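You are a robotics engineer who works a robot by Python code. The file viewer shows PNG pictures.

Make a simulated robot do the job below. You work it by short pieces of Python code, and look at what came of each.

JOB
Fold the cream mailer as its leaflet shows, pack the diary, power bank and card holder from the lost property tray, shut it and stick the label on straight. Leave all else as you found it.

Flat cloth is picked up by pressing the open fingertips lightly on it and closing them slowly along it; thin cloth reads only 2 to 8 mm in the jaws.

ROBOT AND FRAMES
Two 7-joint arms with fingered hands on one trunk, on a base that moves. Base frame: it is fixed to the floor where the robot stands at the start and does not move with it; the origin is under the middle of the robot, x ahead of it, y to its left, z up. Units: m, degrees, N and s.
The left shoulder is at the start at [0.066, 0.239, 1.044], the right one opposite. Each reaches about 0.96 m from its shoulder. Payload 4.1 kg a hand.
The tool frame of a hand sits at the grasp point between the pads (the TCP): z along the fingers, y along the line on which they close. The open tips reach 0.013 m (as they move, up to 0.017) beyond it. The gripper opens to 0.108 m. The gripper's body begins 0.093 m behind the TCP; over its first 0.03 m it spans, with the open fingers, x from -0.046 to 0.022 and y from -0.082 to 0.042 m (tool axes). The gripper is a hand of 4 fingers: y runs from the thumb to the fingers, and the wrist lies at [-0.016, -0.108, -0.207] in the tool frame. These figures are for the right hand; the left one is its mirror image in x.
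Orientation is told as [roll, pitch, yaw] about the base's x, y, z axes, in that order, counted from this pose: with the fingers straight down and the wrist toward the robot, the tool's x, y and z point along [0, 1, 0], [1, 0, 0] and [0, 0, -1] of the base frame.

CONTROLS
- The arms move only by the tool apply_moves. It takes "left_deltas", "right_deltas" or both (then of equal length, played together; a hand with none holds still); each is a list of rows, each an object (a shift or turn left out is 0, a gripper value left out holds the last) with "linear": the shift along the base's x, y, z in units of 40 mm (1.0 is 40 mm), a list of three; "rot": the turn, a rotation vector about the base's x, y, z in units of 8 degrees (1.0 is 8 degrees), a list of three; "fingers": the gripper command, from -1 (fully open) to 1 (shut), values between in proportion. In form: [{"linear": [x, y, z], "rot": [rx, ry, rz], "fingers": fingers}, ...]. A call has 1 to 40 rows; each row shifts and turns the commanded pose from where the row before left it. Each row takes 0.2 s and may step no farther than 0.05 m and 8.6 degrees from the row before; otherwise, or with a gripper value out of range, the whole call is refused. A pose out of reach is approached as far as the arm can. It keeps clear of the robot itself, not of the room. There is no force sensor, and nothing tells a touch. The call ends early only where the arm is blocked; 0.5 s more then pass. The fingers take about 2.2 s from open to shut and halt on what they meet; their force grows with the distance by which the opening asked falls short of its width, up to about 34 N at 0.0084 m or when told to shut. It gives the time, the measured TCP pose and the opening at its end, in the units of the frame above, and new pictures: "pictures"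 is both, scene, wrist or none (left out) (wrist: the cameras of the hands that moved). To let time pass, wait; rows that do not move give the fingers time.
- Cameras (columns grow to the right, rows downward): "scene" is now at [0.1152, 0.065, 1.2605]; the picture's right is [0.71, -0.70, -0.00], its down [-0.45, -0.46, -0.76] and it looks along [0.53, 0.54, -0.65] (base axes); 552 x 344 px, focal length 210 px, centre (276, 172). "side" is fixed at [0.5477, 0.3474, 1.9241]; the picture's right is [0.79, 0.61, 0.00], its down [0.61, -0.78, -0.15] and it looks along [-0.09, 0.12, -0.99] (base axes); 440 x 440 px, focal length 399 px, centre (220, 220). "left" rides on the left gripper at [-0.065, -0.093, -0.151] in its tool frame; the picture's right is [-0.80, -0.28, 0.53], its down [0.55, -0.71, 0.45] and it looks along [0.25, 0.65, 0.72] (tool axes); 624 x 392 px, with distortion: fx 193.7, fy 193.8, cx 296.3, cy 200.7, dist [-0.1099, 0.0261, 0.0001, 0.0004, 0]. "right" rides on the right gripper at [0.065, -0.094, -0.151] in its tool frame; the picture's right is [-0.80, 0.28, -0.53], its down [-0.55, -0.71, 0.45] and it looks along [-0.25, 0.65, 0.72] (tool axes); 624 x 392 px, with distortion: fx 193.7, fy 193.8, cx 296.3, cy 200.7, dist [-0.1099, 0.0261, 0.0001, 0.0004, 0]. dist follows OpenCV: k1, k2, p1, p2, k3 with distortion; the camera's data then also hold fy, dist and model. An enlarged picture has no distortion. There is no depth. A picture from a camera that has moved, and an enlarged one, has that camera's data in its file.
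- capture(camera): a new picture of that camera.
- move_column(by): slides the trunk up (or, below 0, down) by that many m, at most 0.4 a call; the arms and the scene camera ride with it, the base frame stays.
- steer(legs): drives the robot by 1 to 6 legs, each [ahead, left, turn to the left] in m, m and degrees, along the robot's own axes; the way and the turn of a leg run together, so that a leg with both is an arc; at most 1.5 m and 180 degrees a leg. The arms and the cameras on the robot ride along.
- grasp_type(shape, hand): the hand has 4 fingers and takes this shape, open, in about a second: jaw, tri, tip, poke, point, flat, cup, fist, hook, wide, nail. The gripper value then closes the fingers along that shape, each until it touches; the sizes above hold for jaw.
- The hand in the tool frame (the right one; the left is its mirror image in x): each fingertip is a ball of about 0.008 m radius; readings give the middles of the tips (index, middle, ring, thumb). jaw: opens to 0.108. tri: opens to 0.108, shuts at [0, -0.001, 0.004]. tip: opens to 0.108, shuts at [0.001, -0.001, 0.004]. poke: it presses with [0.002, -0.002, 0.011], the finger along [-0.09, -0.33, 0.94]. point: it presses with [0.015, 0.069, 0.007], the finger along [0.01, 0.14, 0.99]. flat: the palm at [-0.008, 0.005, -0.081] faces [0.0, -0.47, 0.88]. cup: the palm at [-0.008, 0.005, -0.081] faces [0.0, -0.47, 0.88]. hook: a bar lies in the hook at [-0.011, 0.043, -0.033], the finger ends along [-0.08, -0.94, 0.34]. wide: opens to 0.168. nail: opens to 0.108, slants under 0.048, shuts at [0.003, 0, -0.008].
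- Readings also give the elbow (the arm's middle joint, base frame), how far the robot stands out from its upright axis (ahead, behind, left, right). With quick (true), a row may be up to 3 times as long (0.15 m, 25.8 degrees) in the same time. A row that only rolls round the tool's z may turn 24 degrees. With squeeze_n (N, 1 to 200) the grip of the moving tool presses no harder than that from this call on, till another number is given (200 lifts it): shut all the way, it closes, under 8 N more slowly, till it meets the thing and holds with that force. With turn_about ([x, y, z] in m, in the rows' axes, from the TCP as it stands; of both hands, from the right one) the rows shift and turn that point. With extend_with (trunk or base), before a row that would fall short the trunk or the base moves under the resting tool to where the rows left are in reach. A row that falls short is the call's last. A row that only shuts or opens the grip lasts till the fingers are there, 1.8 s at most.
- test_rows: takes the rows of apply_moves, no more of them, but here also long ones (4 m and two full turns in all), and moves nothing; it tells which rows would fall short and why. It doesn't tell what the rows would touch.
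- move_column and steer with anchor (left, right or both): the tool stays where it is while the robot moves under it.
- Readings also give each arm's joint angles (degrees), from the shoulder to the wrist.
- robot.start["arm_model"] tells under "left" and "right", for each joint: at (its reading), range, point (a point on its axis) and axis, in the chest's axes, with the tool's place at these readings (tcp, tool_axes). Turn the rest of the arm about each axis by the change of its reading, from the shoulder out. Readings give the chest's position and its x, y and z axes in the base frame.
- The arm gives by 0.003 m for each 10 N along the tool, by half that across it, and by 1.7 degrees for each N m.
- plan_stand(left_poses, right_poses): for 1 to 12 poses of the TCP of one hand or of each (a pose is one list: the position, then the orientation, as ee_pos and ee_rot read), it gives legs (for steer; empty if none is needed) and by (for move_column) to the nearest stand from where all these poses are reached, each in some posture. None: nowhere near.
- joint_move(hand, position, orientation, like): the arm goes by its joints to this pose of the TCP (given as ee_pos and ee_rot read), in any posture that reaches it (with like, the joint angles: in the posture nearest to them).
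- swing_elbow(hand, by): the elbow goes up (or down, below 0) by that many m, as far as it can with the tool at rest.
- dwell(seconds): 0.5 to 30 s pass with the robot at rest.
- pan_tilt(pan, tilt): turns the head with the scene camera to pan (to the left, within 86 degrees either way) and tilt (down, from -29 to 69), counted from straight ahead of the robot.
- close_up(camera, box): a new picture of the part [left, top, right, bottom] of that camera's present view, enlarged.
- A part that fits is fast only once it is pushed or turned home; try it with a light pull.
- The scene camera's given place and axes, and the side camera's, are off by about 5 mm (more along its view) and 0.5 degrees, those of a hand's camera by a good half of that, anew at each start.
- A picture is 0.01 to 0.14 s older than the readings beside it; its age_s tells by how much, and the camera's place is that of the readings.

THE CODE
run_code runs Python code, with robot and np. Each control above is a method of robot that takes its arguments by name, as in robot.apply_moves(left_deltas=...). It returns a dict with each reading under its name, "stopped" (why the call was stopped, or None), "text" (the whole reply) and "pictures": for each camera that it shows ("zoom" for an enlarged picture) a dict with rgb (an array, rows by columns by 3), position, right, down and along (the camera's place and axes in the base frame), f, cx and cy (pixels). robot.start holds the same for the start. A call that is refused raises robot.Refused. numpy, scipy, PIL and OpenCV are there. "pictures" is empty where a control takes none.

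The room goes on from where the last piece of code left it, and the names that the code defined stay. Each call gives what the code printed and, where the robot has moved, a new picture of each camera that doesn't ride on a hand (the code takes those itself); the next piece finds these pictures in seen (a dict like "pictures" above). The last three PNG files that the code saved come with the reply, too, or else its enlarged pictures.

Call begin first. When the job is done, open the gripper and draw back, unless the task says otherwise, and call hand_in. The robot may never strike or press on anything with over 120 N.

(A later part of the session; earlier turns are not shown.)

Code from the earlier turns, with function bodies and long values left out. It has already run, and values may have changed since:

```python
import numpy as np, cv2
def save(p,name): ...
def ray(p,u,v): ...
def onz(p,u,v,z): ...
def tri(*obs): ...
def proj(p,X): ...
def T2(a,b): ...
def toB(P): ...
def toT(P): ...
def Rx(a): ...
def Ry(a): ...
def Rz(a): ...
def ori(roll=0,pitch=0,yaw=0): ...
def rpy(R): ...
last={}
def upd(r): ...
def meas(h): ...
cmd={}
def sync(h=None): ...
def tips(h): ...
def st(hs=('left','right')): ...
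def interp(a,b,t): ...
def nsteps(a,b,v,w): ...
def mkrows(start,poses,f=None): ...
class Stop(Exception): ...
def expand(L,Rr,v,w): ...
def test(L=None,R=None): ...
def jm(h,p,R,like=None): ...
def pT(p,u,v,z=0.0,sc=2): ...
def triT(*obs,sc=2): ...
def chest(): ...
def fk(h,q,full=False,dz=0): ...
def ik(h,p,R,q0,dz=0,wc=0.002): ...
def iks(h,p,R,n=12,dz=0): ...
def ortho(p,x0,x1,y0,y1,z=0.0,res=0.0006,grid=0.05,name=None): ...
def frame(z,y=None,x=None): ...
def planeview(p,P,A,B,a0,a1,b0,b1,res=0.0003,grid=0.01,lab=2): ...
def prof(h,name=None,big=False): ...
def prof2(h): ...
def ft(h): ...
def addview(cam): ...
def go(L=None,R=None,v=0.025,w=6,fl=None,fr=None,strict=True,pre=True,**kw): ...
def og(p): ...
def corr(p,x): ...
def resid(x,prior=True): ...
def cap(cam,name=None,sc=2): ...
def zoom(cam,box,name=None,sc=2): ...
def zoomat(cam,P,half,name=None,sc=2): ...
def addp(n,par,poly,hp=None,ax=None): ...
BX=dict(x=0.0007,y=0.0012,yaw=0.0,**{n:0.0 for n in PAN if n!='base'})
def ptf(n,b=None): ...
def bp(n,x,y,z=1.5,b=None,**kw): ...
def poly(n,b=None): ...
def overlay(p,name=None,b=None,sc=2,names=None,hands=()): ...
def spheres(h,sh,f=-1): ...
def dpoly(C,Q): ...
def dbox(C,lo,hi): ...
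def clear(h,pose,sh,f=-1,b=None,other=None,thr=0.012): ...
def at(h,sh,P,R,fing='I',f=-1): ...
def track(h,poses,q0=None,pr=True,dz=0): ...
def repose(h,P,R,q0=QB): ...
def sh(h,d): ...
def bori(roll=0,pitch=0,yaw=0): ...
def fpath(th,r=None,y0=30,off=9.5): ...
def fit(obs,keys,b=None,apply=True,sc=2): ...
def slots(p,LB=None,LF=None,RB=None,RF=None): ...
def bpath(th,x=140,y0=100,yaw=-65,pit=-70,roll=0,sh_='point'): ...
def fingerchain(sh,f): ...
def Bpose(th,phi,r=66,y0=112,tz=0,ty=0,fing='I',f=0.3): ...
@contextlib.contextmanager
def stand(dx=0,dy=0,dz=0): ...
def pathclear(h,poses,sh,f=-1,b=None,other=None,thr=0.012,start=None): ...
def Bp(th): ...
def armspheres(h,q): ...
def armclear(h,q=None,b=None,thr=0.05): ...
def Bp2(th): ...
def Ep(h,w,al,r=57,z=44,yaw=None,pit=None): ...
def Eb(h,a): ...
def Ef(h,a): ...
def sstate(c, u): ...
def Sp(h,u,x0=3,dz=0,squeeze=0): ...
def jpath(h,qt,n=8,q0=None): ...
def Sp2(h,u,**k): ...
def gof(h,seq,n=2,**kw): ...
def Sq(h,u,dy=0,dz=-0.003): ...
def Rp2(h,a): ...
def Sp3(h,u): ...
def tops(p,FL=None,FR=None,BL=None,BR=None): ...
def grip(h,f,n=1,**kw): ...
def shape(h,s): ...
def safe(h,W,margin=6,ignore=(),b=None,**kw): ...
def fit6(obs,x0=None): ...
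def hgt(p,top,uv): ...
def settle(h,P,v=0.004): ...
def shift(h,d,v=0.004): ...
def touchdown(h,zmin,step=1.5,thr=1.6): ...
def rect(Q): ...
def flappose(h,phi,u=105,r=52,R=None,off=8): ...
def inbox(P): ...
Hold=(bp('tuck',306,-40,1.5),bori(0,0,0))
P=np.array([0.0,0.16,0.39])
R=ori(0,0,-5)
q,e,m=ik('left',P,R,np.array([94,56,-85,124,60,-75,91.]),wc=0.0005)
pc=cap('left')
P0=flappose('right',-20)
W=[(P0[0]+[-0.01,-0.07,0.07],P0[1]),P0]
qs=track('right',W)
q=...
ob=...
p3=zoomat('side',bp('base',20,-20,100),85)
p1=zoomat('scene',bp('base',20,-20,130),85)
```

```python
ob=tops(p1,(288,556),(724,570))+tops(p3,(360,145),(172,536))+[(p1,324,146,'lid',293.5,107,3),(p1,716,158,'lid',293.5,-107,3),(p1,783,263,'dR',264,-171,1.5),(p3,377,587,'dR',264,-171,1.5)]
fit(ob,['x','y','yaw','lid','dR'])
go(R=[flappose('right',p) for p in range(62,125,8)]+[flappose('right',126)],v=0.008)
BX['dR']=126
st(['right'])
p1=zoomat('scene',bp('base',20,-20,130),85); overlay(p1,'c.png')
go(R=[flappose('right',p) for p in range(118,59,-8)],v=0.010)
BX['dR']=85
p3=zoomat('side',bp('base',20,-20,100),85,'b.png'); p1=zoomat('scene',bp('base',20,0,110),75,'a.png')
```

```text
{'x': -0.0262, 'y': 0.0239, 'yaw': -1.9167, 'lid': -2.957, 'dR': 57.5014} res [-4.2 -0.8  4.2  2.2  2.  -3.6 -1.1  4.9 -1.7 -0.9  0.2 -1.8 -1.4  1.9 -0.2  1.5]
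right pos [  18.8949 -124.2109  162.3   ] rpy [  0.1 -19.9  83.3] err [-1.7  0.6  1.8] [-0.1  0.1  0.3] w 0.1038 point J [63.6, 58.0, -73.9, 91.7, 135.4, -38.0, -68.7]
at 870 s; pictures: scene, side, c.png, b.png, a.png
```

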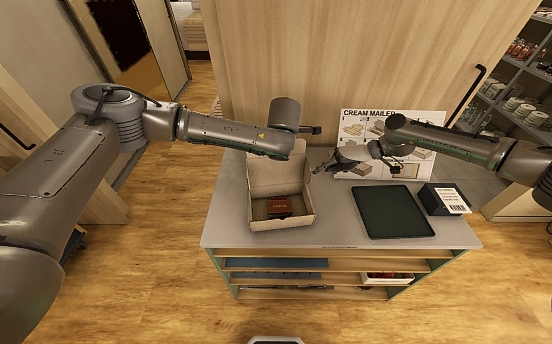

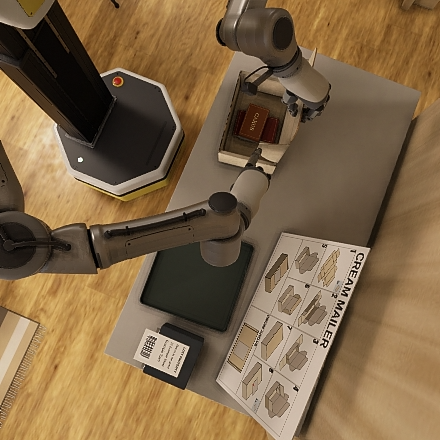

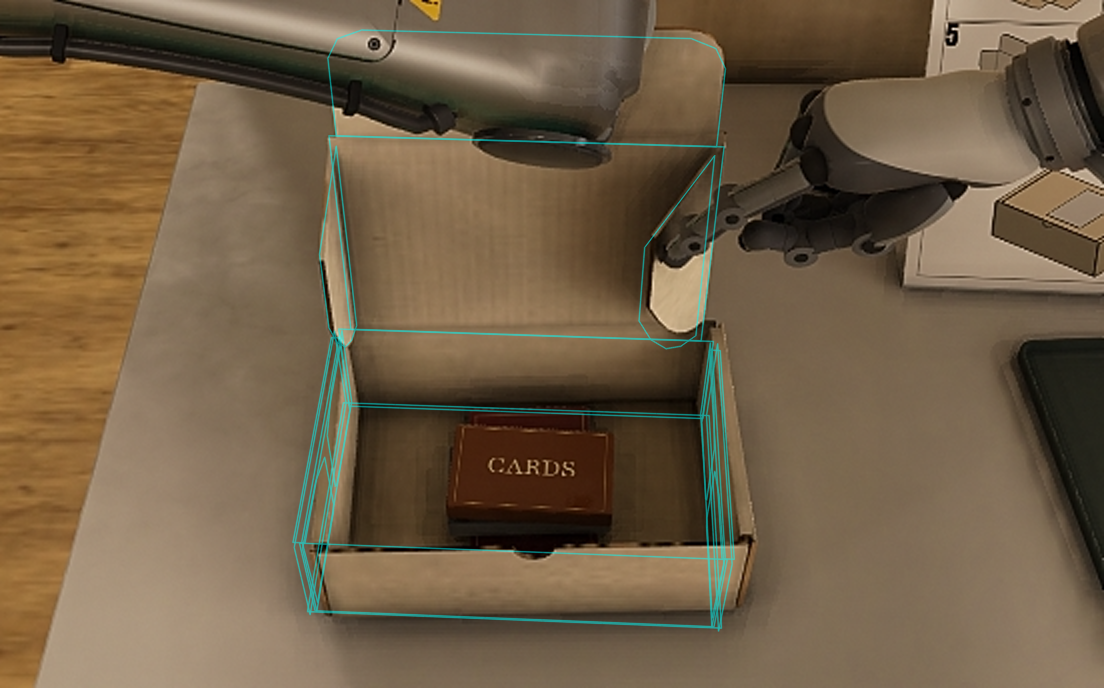

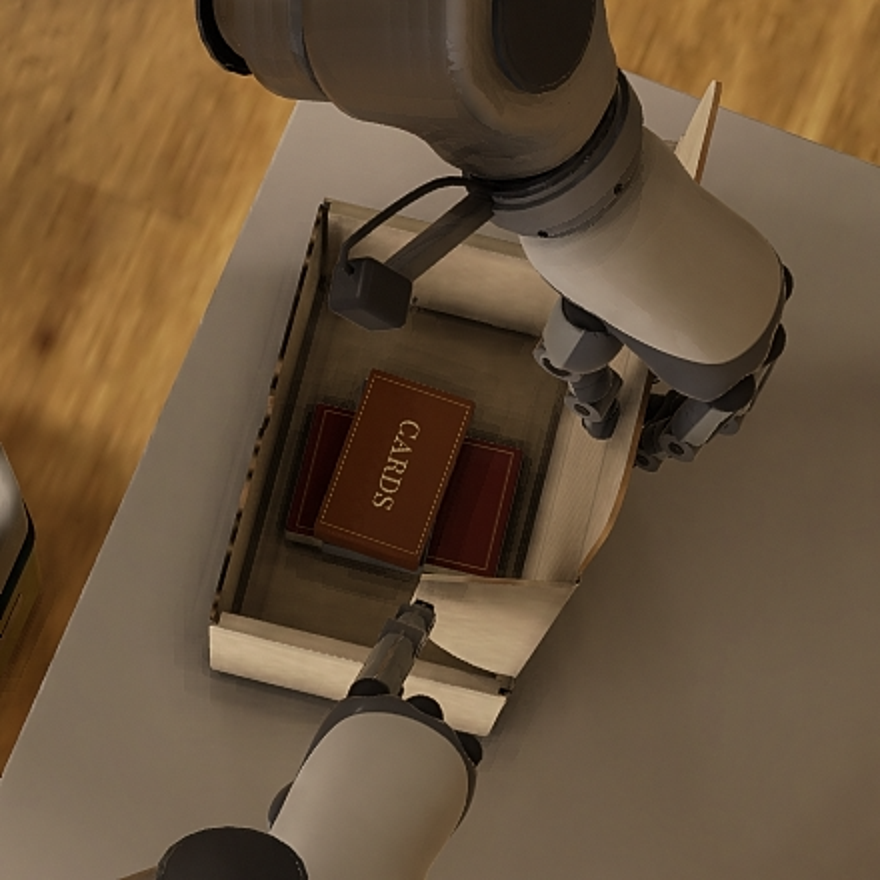

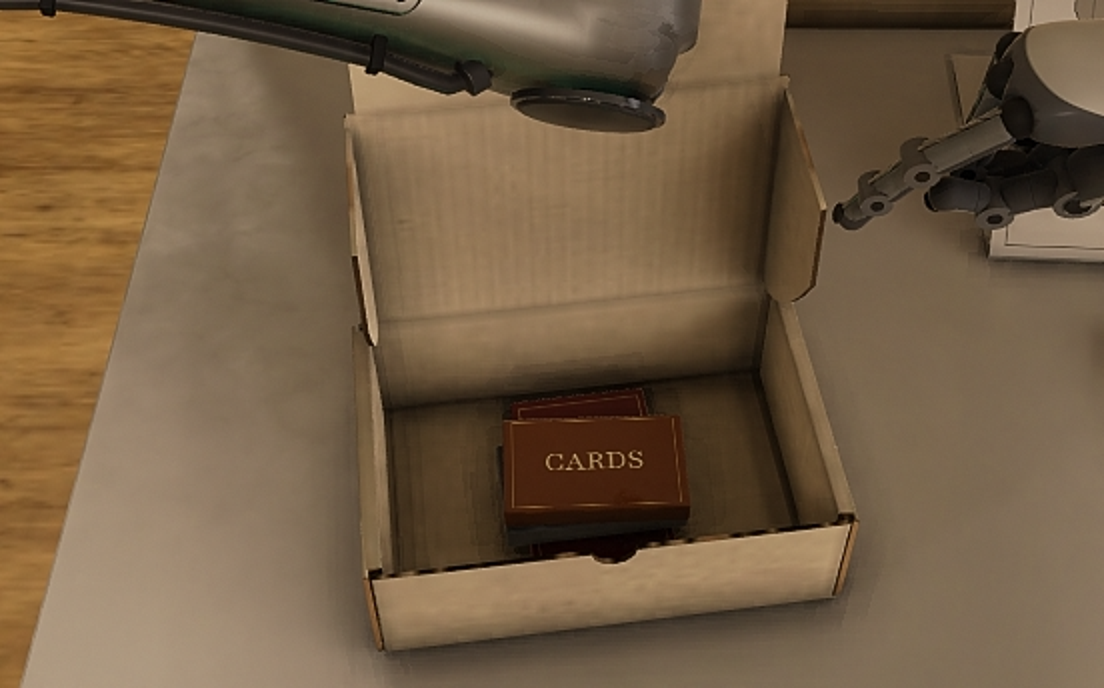

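```python
ob=tops(p1,(370,573),(855,516))+tops(p3,(325,203),(213,624),None,(510,688))+[(p1,345,116,'lid',293.5,107,1.5),(p1,786,77,'lid',293.5,-107,1.5),(p1,824,209,'dR',264,-171,1.5),(p1,812,286,'dR',211,-171,1.5),(p1,355,256,'dL',264,171,1.5),(p3,424,578,'dR',264,-171,1.5),(p3,580,581,'lid',293.5,-107,1.5)]
fit(ob,['x','y','yaw','lid','dR','dL'])
overlay(p1,'a.png'); overlay(p3,'b.png'); print(ft('left')); st()
```

```text
{'x': -0.0219, 'y': 0.0075, 'yaw': 8.5677, 'lid': 0.9705, 'dR': 83.7657, 'dL': 88.8814} res [-7.4  3.1  1.8 -0.8  0.1 -5.2  0.4  3.5 -0.9 11.  -3.4 -0.5 -1.  -3.9 -0.7  0.2 -0.4  0.2  0.2  2.5 -2.6  0.7  1.3  1.4]
[[-9.4  5.7  4.9]
 [ 9.   4.   3.3]
 [28.   1.8 -1. ]
 [-1.1 -7.6  2.2]]
left pos [ 66.5517 -16.2998 230.5   ] rpy [0.1 0.2 0.1] err [ 0.4  2.7 -1.8] [0.1 0.2 0.4] w 0.0001 jaw J [84.0, 30.5, -89.6, 99.2, 46.6, -73.8, 96.9]
right pos [  23.8444 -180.3382  161.8   ] rpy [  0.2 -19.9  83.2] err [-1.   0.3  1.9] [-0.1  0.2  0.2] w 0.0 point J [60.1, 60.9, -69.7, 87.2, 138.4, -45.1, -74.9]
at 870 s; pictures: a.png, b.png
```

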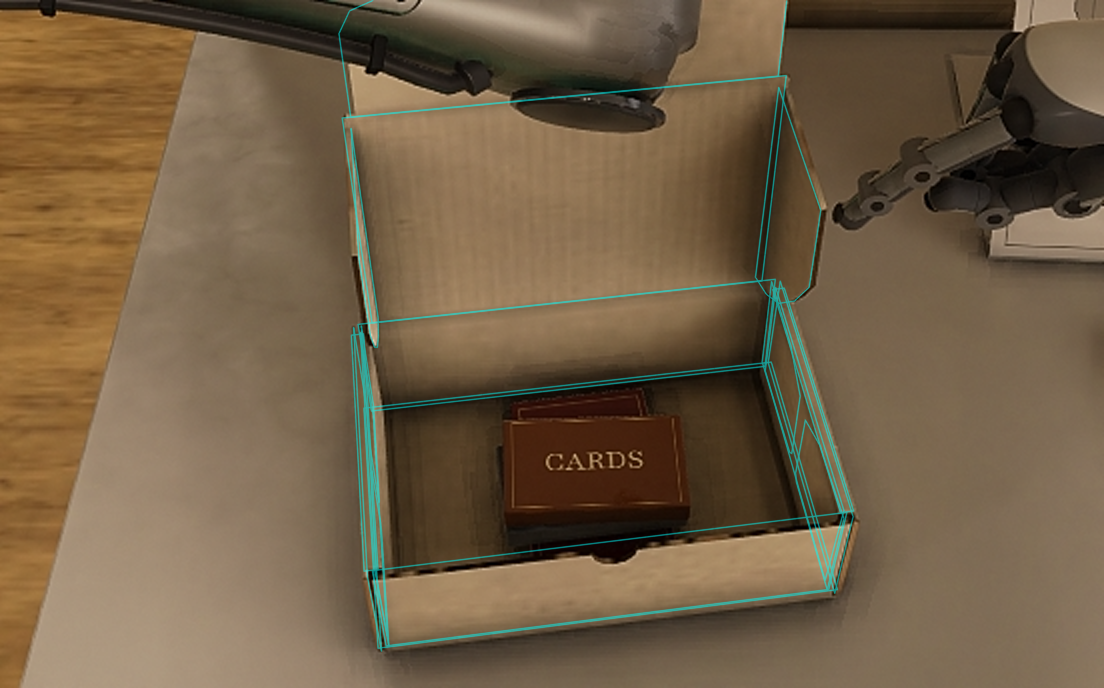

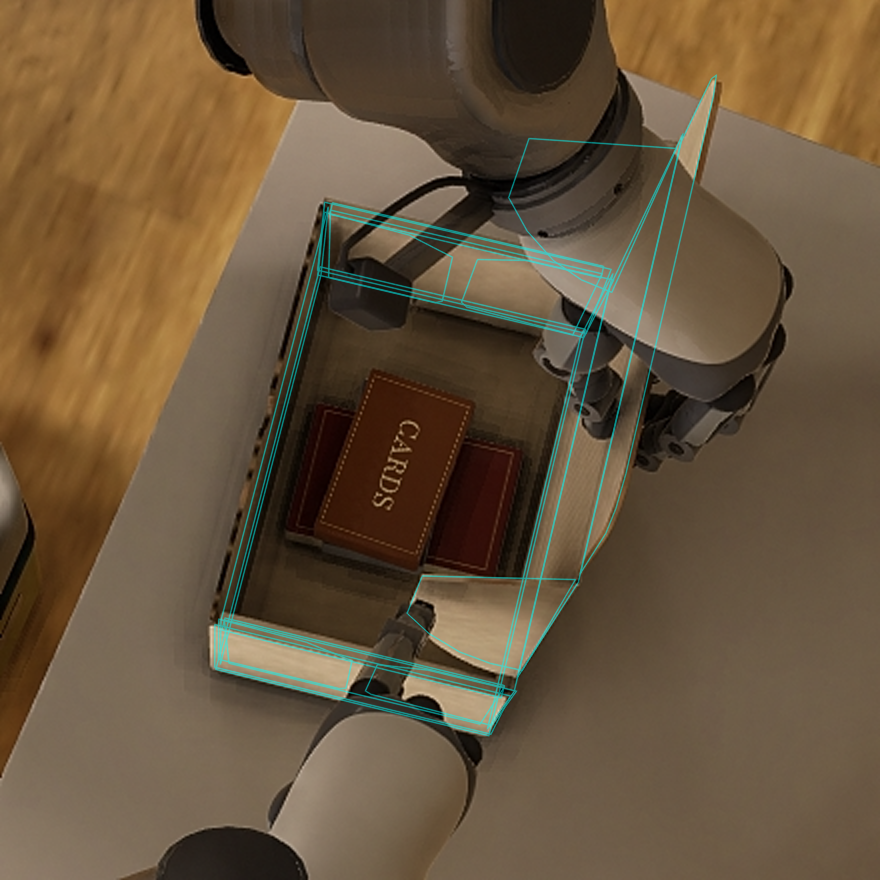

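```python
Bnow=dict(BX)
BX.update(x=-0.0262,y=0.0239,yaw=-1.9167,lid=-2.957)
W=[flappose('right',p) for p in range(70,131,8)]+[flappose('right',131)]
Wb=[flappose('right',p) for p in range(123,54,-8)]
BX.update(Bnow)
go(R=W,v=0.008); go(R=Wb,v=0.010)
Pr=cmd['right']
go(R=(Pr[0]+[-0.01,-0.06,0.04],Pr[1]))
p3=zoomat('side',bp('base',20,-20,100),85); overlay(p3,'b.png'); p1=zoomat('scene',bp('base',20,0,110),75); overlay(p1,'a.png')
```

```text
at 876 s; pictures: scene, side, b.png, a.png
```

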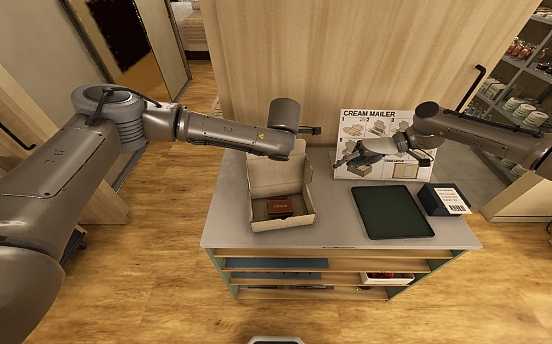

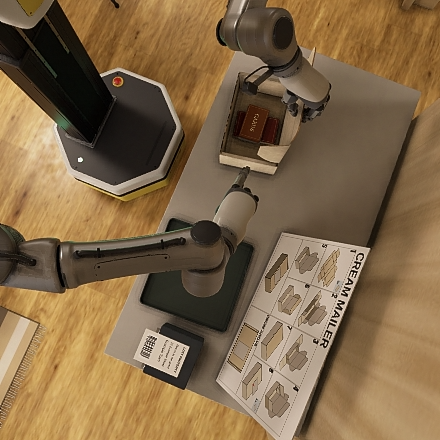

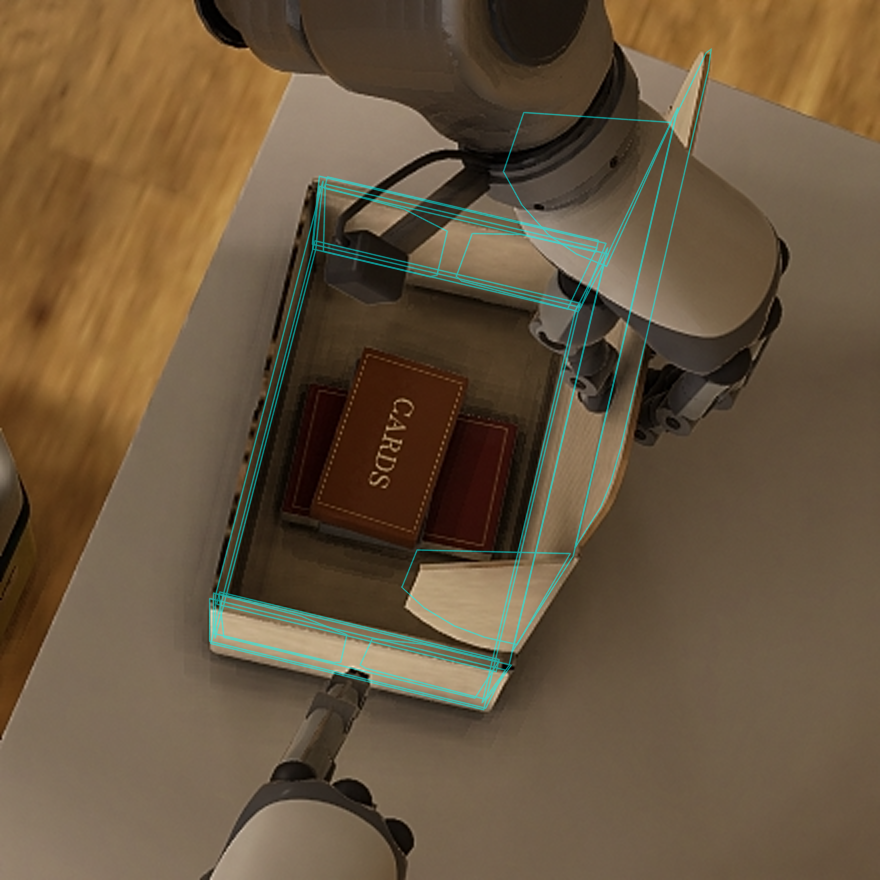

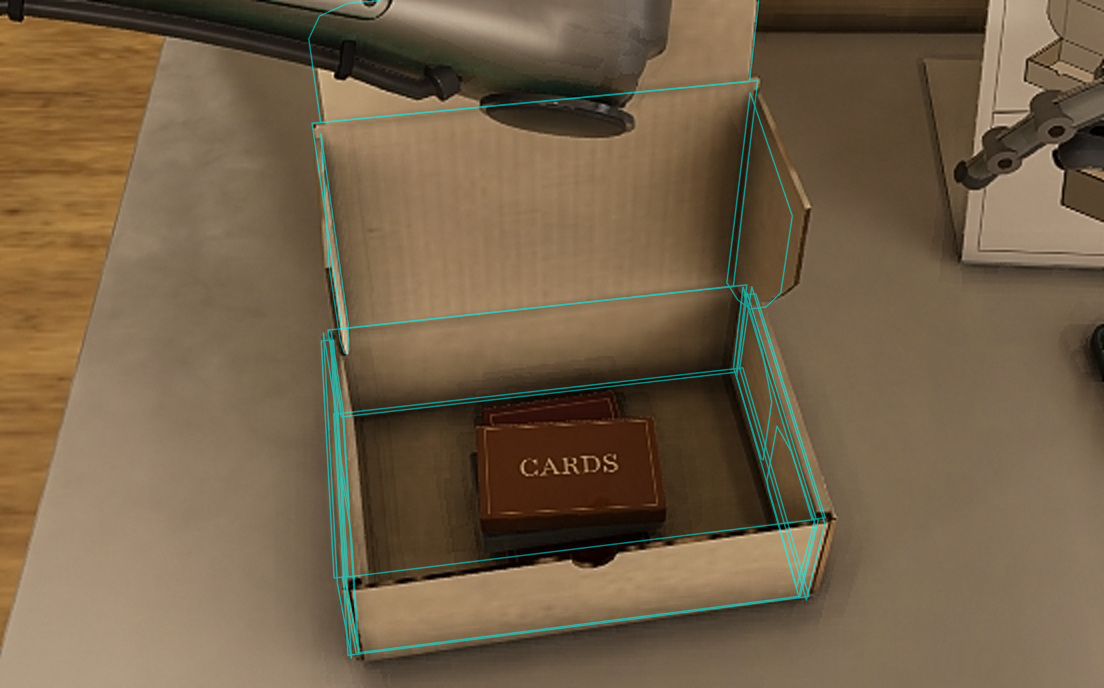

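```python
ob=tops(p1,(345,585),(833,515))+tops(p3,(315,181),(212,607),None,(510,662))+[(p1,316,124,'lid',293.5,107,1.5),(p1,757,79,'lid',293.5,-107,1.5),(p1,807,209,'dR',264,-171,1.5),(p1,797,286,'dR',211,-171,1.5),(p1,328,268,'dL',264,171,1.5),(p3,421,567,'dR',264,-171,1.5),(p3,577,557,'lid',293.5,-107,1.5)]
fit(ob,['x','y','yaw','lid','dR','dL'])
Rf=ori(0,-20,85)
safe('right',[flappose('right',50,r=48,R=Rf)],margin=5,v=0.015)
go(R=[flappose('right',p,r=48,R=Rf) for p in range(58,115,8)],v=0.008)
BX['dR']=114
p3=zoomat('side',bp('base',20,-20,100),85,'b.png'); p1=zoomat('scene',bp('base',20,0,110),75,'a.png'); st()
```

```text
{'x': -0.0213, 'y': 0.0058, 'yaw': 9.7906, 'lid': 1.396, 'dR': 79.0485, 'dL': 88.6523} res [-4.9  1.3  0.7  1.  -0.8 -4.2  0.2  2.1 -0.6 12.6 -4.2  1.1 -1.3 -2.9  0.3  0.9 -2.1  0.4  0.2  1.5 -2.3  1.7  2.5  0.2]
left pos [ 66.3218 -15.6163 232.1   ] rpy [0.3 0.2 0.1] err [ 0.2  3.4 -0.2] [0.3 0.2 0.4] w 0.0001 jaw J [83.8, 30.4, -89.7, 99.0, 46.4, -73.7, 97.0]
right pos [  37.0216 -146.0883  158.1   ] rpy [  0.2 -20.2  85. ] err [-0.6  0.1  0.7] [0.2 0.2 0.1] w 0.1035 point J [61.3, 55.7, -69.6, 83.6, 136.8, -46.0, -74.3]
at 880 s; pictures: scene, side, b.png, a.png
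```

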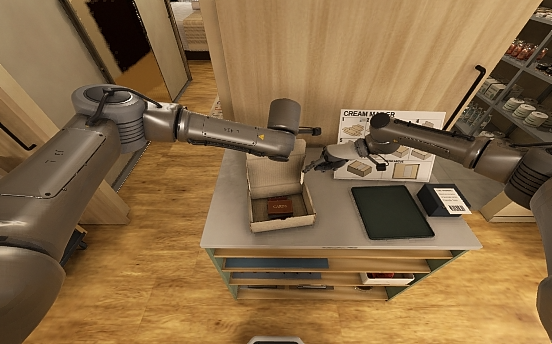

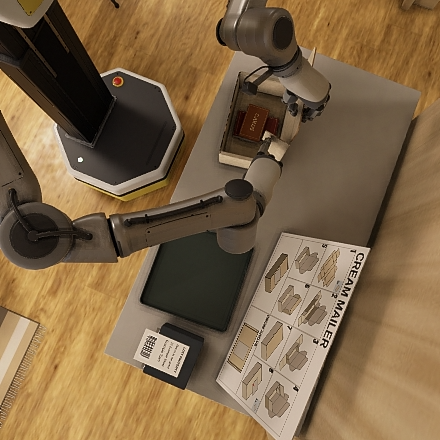

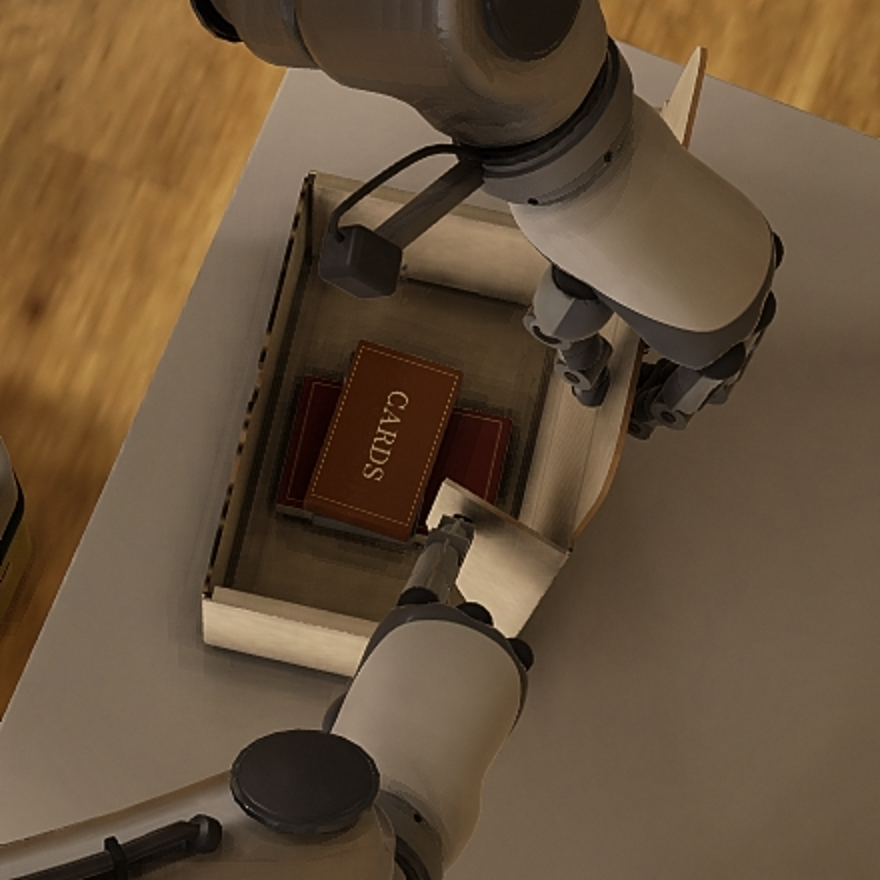

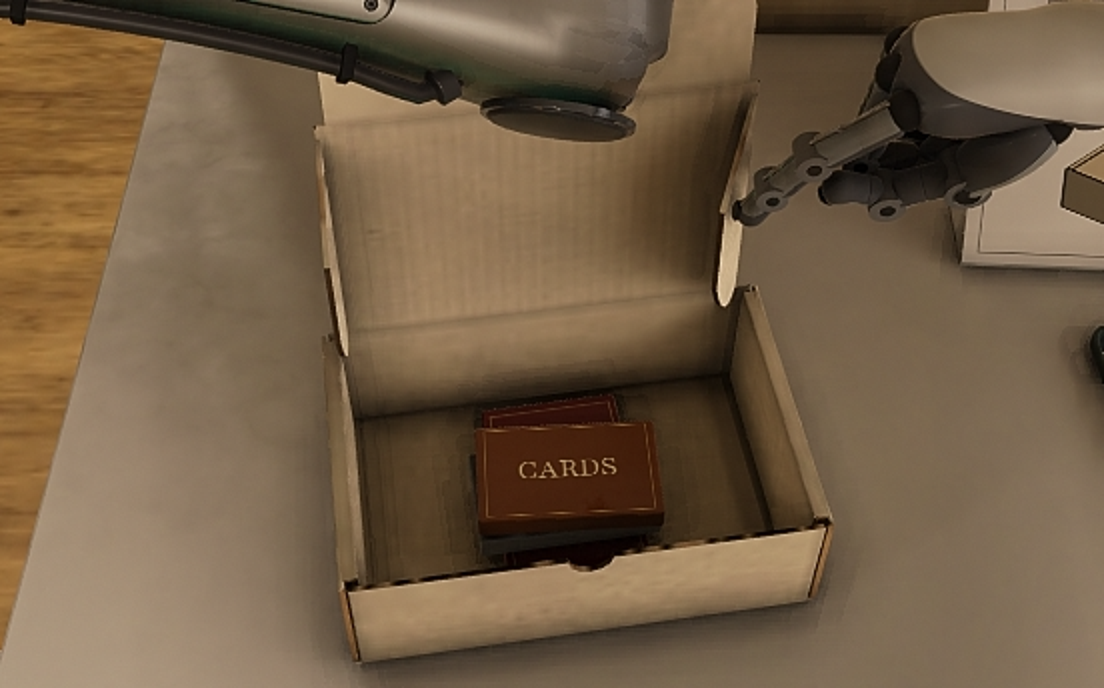

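```python
go(R=[flappose('right',p,r=48,R=Rf) for p in (120,126,131)],v=0.006)
BX['dR']=131
p1=zoomat('scene',bp('base',20,0,110),75); overlay(p1,'c.png')
go(R=[flappose('right',p,r=48,R=Rf) for p in range(123,49,-8)],v=0.010)
Pr=cmd['right']
go(R=(Pr[0]+[-0.0,-0.05,0.04],Pr[1]))
BX['dR']=88
p3=zoomat('side',bp('base',20,-20,100),85); overlay(p3,'b.png'); p1=zoomat('scene',bp('base',20,0,110),75); overlay(p1,'a.png')
```

```text
at 885 s; pictures: scene, side, c.png, b.png, a.png
```

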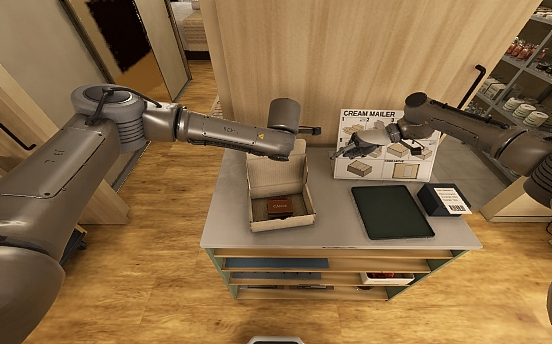

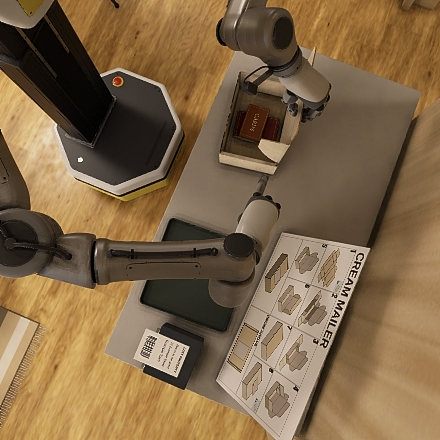

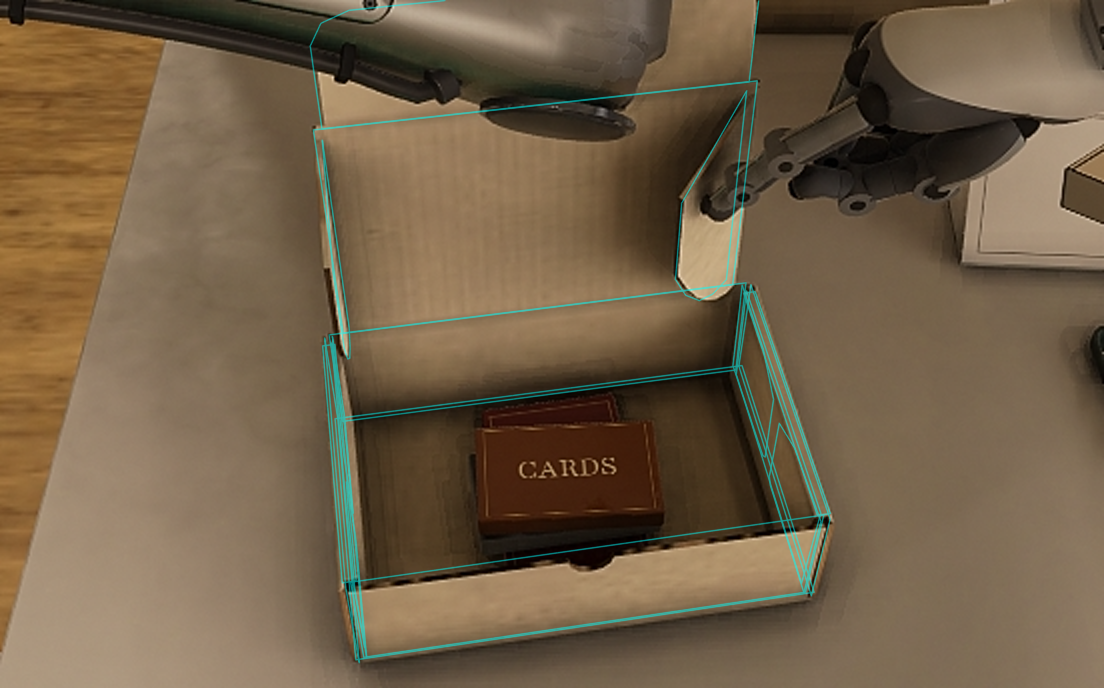

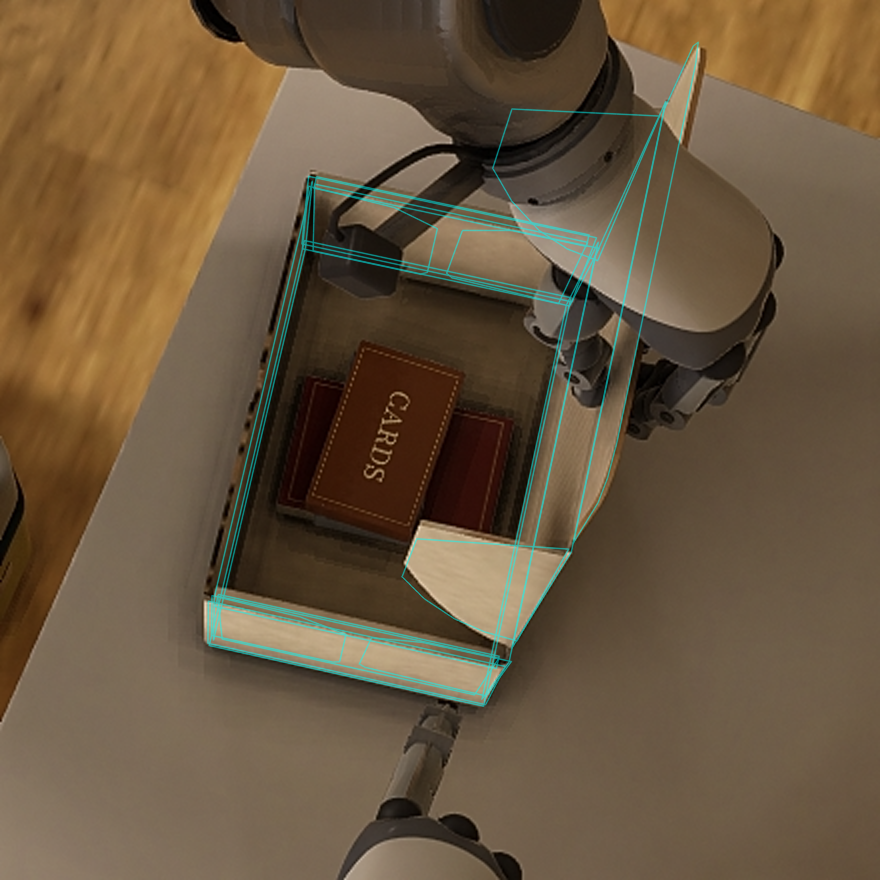

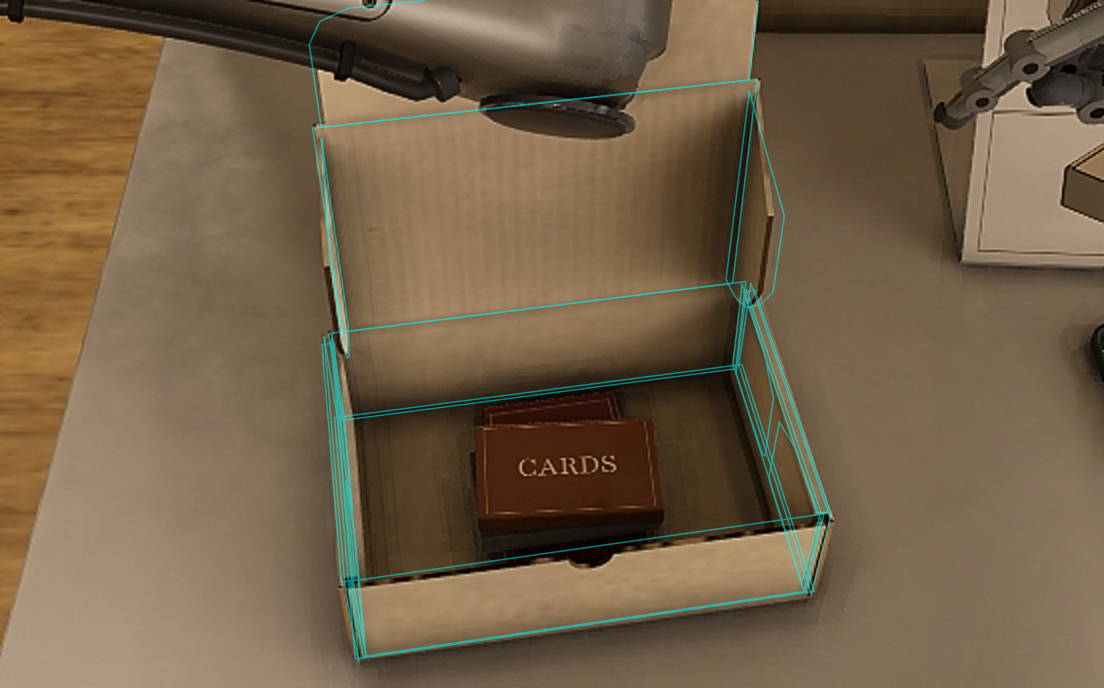

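```python
BX['dR']=95
go(L=(cmd['left'][0]+[0,0.004,0],ori(0,0,-11)),v=0.004,w=1.5)
grip('left',0.1,n=2)
go(L=(cmd['left'][0]+[0,0,0.09],cmd['left'][1]),v=0.012)
safe('left',[(np.array([-0.04,0.22,0.34]),ori(0,0,-20))])
p3=zoomat('side',bp('base',20,0,110),85,'b.png'); p1=zoomat('scene',bp('base',20,0,130),85,'a.png'); st()
```

```text
left pos [-40.957  222.8644 341.2   ] rpy [  0.1   0.  -19.7] err [-1.   2.9  1.2] [ 0.1 -0.   0.3] w 0.0462 jaw J [80.9, 77.6, -83.4, 134.3, 55.4, -56.8, 67.8]
right pos [  61.9355 -238.7789  196.6   ] rpy [  0.3 -20.2  85.2] err [-0.1  2.3 -0.4] [0.2 0.3 0.3] w 0.1035 point J [61.0, 58.9, -63.7, 71.3, 140.8, -61.4, -81.2]
at 895 s; pictures: scene, side, b.png, a.png
```

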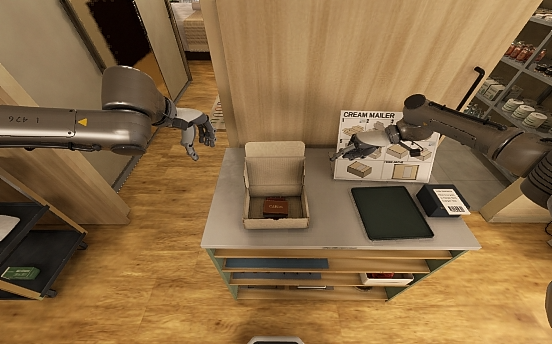

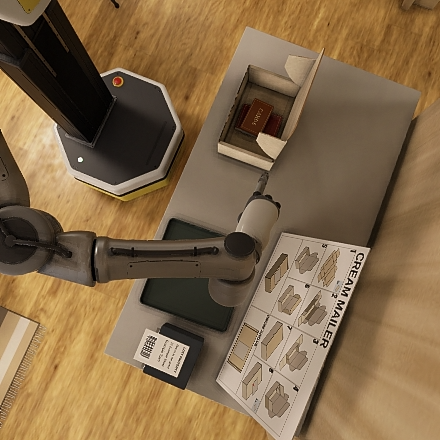

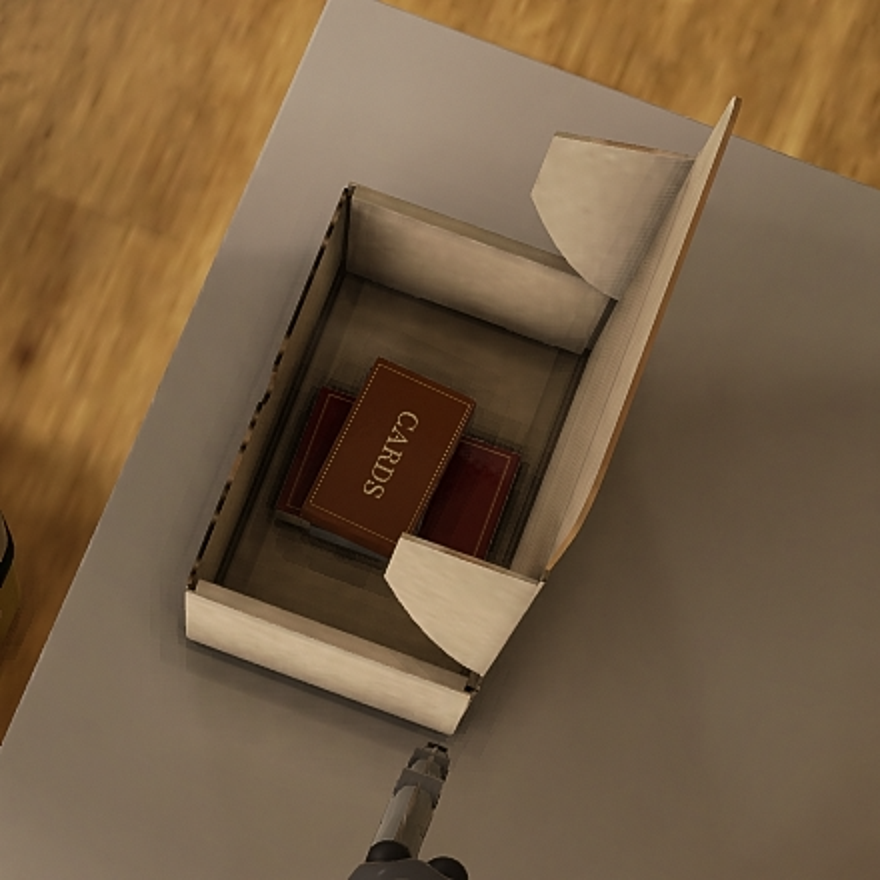

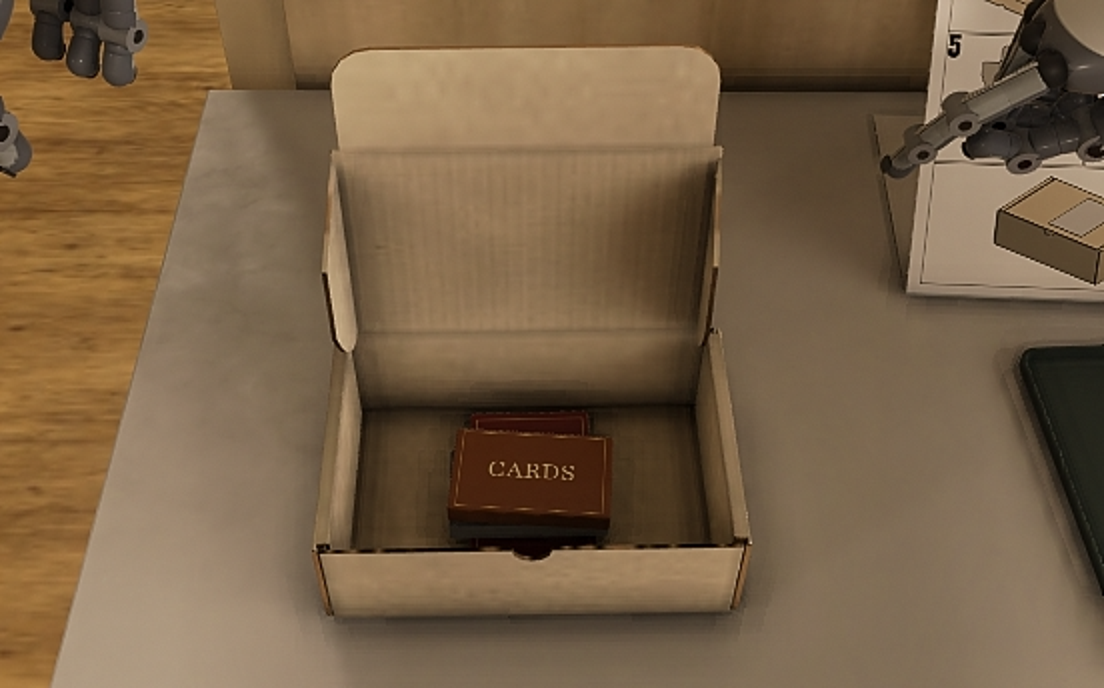

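```python
ob=tops(p1,(316,547),(750,541),None,(718,331))+tops(p3,(350,186),(188,590),None,(474,689))+[(p1,332,152,'lid',293.5,107,1.5),(p1,721,148,'lid',293.5,-107,1.5),(p1,716,267,'dR',264,-171,1.5),(p1,325,274,'dL',264,171,1.5),(p3,402,535,'dR',264,-171,1.5),(p3,556,133,'dL',264,171,1.5),(p3,544,578,'lid',293.5,-107,1.5),(p1,530,48,'tuck',360.5,0,1.5)]
fit(ob,['x','y','yaw','lid','dR','dL','tuck'])
def back(u,gap=0,y=12,pitch=-50,yaw=-12): return at('left','point',bp('lid',148+u,y,3+8+gap),bori(0,pitch,yaw),'I')
def push(phi,r=50,y=-3,off=8): return at('right','point',bp('tuck',293.5+r,y,-off,tuck=phi),bori(0,-12,80),'I')
def ub(phi): return float(np.interp(phi,[50,100],[131,108]))
for phi in (-15,0,30,50,60,70,80,90,100):
    b=dict(BX,tuck=max(phi,0))
    print(phi,'L',clear('left',back(ub(phi)),'point',b=b,other=('right',push(phi),'point',-1),thr=0.02),'R',clear('right',push(phi),'point',b=b,thr=0.015))
for dz in (0,-0.1):
    print(dz)
    qs=track('left',[(np.array([-0.12,0.12,0.28]),ori(0,-30,-15)),back(131,60),back(131),back(108)],dz=dz)
    track('right',[push(-20),push(50),push(100)],dz=dz)
```

```text
{'x': -0.0194, 'y': 0.0228, 'yaw': 1.6816, 'lid': 0.7777, 'dR': 95.362, 'dL': 87.8336, 'tuck': 1.0878} res [-4.6  1.9  0.1  0.8  1.  -3.3  1.5 -4.2 -0.6  2.9 -2.4  8.5 -2.6 -2.4  0.2 -3.5 -1.1  0.9 -1.8 -0.3 -2.7 -0.3 -2.9  0.6  0.7  3.8 -5.2  0.1]
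-15 L {'lid': ('I3', 0), 'tuck': ('I3', 8)} R {'tuck': ('T2', 6)}
0 L {'lid': ('I3', 0), 'tuck': ('I3', 8)} R {'tuck': ('T2', -5)}
30 L {'lid': ('I3', 0), 'tuck': ('I3', 8)} R {'tuck': ('I3', 0)}
50 L {'lid': ('I3', 0), 'tuck': ('I2', 7), 'hand': ('I2', 17)} R {'tuck': ('I3', 0)}
60 L {'lid': ('I3', 0), 'tuck': ('I2', 8), 'hand': ('I2', 15)} R {'tuck': ('I3', 0)}
70 L {'lid': ('I3', 0), 'tuck': ('I2', 8), 'hand': ('I2', 12)} R {'tuck': ('I3', 0)}
80 L {'lid': ('I3', 0), 'tuck': ('I2', 5), 'hand': ('I2', 9)} R {'tuck': ('I3', 0)}
90 L {'lid': ('I3', 0), 'tuck': ('I1', 1), 'hand': ('I2', 7)} R {'tuck': ('I3', 0)}
100 L {'lid': ('I3', 0), 'tuck': ('I1', -5), 'hand': ('I2', 4)} R {'tuck': ('I3', 0)}
0
[-0.12  0.12  0.28] [ -0. -30. -15.] [ 104.   47. -147.  144.  -18.  -87.  146.] minmargin 0 err 0.022 elb [-0.2   0.4   0.64]
[-0.046  0.058  0.156] [  0. -50. -10.] [ 40.  38. -90. 107. -51. -77. 110.] minmargin 15 err 0.001 elb [-0.3   0.44  0.28]
[0.014 0.06  0.154] [  0. -50. -10.] [ 31.  33. -71.  98. -54. -59. 103.] minmargin 46 err 0.0 elb [-0.34  0.42  0.24]
[0.013 0.06  0.131] [  0. -50. -10.] [ 23.  28. -61.  93. -61. -50. 100.] minmargin 51 err 0.0 elb [-0.39  0.4   0.2 ]
[ 0.098 -0.045  0.248] [  0. -12.  82.] [ 60.  37. -44.  80.  96. -64. -40.] minmargin 47 err 0.0 elb [-0.2  -0.37  0.4 ]
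[ 0.04  -0.047  0.246] [  0. -12.  82.] [ 56.  43. -47.  97.  93. -59. -31.] minmargin 47 err 0.0 elb [-0.23 -0.42  0.39]
[ 0.02  -0.047  0.208] [  0. -12.  82.] [ 51.  44. -48. 100.  90. -56. -31.] minmargin 44 err 0.0 elb [-0.24 -0.42  0.37]
-0.1
[-0.12  0.12  0.28] [ -0. -30. -15.] [ 121.   60. -147.  144.  -16.  -62.  144.] minmargin 0 err 0.364 elb [-0.27  0.45  0.64]
[-0.046  0.058  0.156] [  0. -50. -10.] [ 46.  41. -86. 121. -41. -82.  99.] minmargin 3 err 0.0 elb [-0.28  0.45  0.22]
[0.014 0.06  0.154] [  0. -50. -10.] [ 38.  37. -70. 112. -40. -67.  92.] minmargin 32 err 0.0 elb [-0.3   0.44  0.18]
[0.013 0.06  0.131] [  0. -50. -10.] [ 27.  30. -59. 109. -46. -57.  83.] minmargin 35 err 0.0 elb [-0.36  0.41  0.12]
[ 0.098 -0.045  0.248] [  0. -12.  82.] [ 68.  41. -44.  83. 101. -67. -34.] minmargin 46 err 0.0 elb [-0.19 -0.38  0.36]
[ 0.04  -0.047  0.246] [  0. -12.  82.] [ 64.  47. -45.  99.  99. -63. -25.] minmargin 45 err 0.0 elb [-0.21 -0.42  0.35]
[ 0.02  -0.047  0.208] [  0. -12.  82.] [ 60.  48. -46. 103.  96. -59. -24.] minmargin 41 err 0.0 elb [-0.23 -0.43  0.33]
at 895 s; pictures: none, as the robot has not moved
```

```python
def back(u,gap=0,y=2,pitch=-52,yaw=-12): return at('left','point',bp('lid',148+u,y,3+8+gap),bori(0,pitch,yaw),'I')
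def push(phi,r=50,y=-8,off=8): return at('right','point',bp('tuck',293.5+r,y,-off,tuck=phi),bori(0,-12,float(np.interp(phi,[10,50],[95,80]))),'I')
def ub(phi): return float(np.interp(phi,[50,70,95],[131,120,98]))
for phi in (-15,0,10,30,50,60,70,80,90,95):
    b=dict(BX,tuck=max(phi,0))
    print(phi,'L',clear('left',back(ub(phi)),'point',b=b,other=('right',push(phi),'point',-1),thr=0.025),'R',clear('right',push(phi),'point',b=b,thr=0.015))
shape('left','point')
safe('right',[(np.array([0.08,-0.24,0.30]),ori(0,-12,85))])
r=upd(robot.steer(legs=[[-0.06,0,0]])); print(r['stopped']); sync(); st()
print(toT(np.array(last['chest position'])))
WL=[(np.array([-0.07,0.14,0.27]),ori(0,-25,-15)),back(131,60),back(131,15)]
qs=track('left',WL+[back(98)]); print(armclear('left',qs[-1],thr=0.1))
test(L=WL+[back(131),back(98)])
WR=[(push(-25)[0]+[0,-0.02,0.06],push(-25)[1]),push(-25)]
test(R=WR+[push(30),push(95)]);
```

```text
-15 L {'lid': ('I3', 0), 'tuck': ('I3', 8)} R {'tuck': ('I3', 13)}
0 L {'lid': ('I3', 0), 'tuck': ('I3', 8)} R {'tuck': ('I3', 0)}
10 L {'lid': ('I3', 0), 'tuck': ('I3', 8)} R {'tuck': ('I3', 0)}
30 L {'lid': ('I3', 0), 'tuck': ('I3', 8)} R {'tuck': ('I3', 0)}
50 L {'lid': ('I3', 0), 'tuck': ('I3', 8), 'hand': ('I2', 15)} R {'tuck': ('I3', 0)}
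60 L {'lid': ('I3', 0), 'tuck': ('I2', 9), 'hand': ('I2', 14)} R {'tuck': ('I3', 0)}
70 L {'lid': ('I3', 0), 'tuck': ('I2', 11), 'hand': ('I2', 12)} R {'tuck': ('I3', 0)}
80 L {'lid': ('I3', 0), 'tuck': ('I2', 12), 'hand': ('I2', 12)} R {'tuck': ('I3', 0)}
90 L {'lid': ('I3', 0), 'tuck': ('I2', 13), 'hand': ('I2', 12)} R {'tuck': ('I3', 0)}
95 L {'lid': ('I3', 0), 'tuck': ('I1', 12), 'hand': ('I2', 12)} R {'tuck': ('I3', 0)}
None
left pos [-101.2374  222.8678  340.9   ] rpy [  0.2  -0.1 -19.7] err [0. 0. 0.] [0. 0. 0.] w 0.0 point J [80.3, 77.2, -83.7, 134.0, 54.5, -56.6, 68.0]
right pos [  18.6718 -239.431   301.8   ] rpy [ -0.2 -11.9  85.1] err [0. 0. 0.] [0. 0. 0.] w 0.1035 point J [72.9, 62.0, -67.2, 75.6, 134.8, -64.5, -67.6]
[-0.681   0.0153  0.5174]
[-0.07  0.14  0.27] [  0. -25. -15.] [ 45.  55. -66. 129.   2. -67.  79.] minmargin 10 err 0.0 elb [-0.37  0.52  0.38]
[-0.044  0.048  0.154] [ -0. -52. -10.] [ 20.  23. -55.  93. -64. -46.  95.] minmargin 29 err 0.0 elb [-0.46  0.37  0.19]
[0.001 0.049 0.153] [ -0. -52. -10.] [ 21.  19. -48.  86. -65. -39.  96.] minmargin 42 err 0.0 elb [-0.45  0.35  0.18]
[0.015 0.049 0.119] [ -0. -52. -10.] [ 23.  19. -50.  78. -73. -37. 107.] minmargin 42 err 0.0 elb [-0.44  0.34  0.19]
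{'F': (7, 70), 'eFL': (7, 70), 'sL': (7, 68), 'pL': (7, 72), 'iL': (7, 72), 'table': (7, 67)}
every row is in reach
left fingertips at the last pose, as now bent (base frame): [[0.442, 0.78, 1.023], [0.345, 0.798, 1.0], [0.337, 0.814, 1.003], [0.399, 0.781, 1.014]]
right hand would fall short: row 2, 3 (row 2: the arm is stretched; short by 0.028 m and 2.0 degrees; another posture of the arm reaches the last pose; with extend_with the robot looks for a place from which the rows are in reach)
right fingertips at the last pose, as now bent (base frame): [[0.407, 0.759, 1.075], [0.443, 0.677, 1.119], [0.46, 0.674, 1.125], [0.416, 0.721, 1.097]]
at 900 s; pictures: scene, side
```

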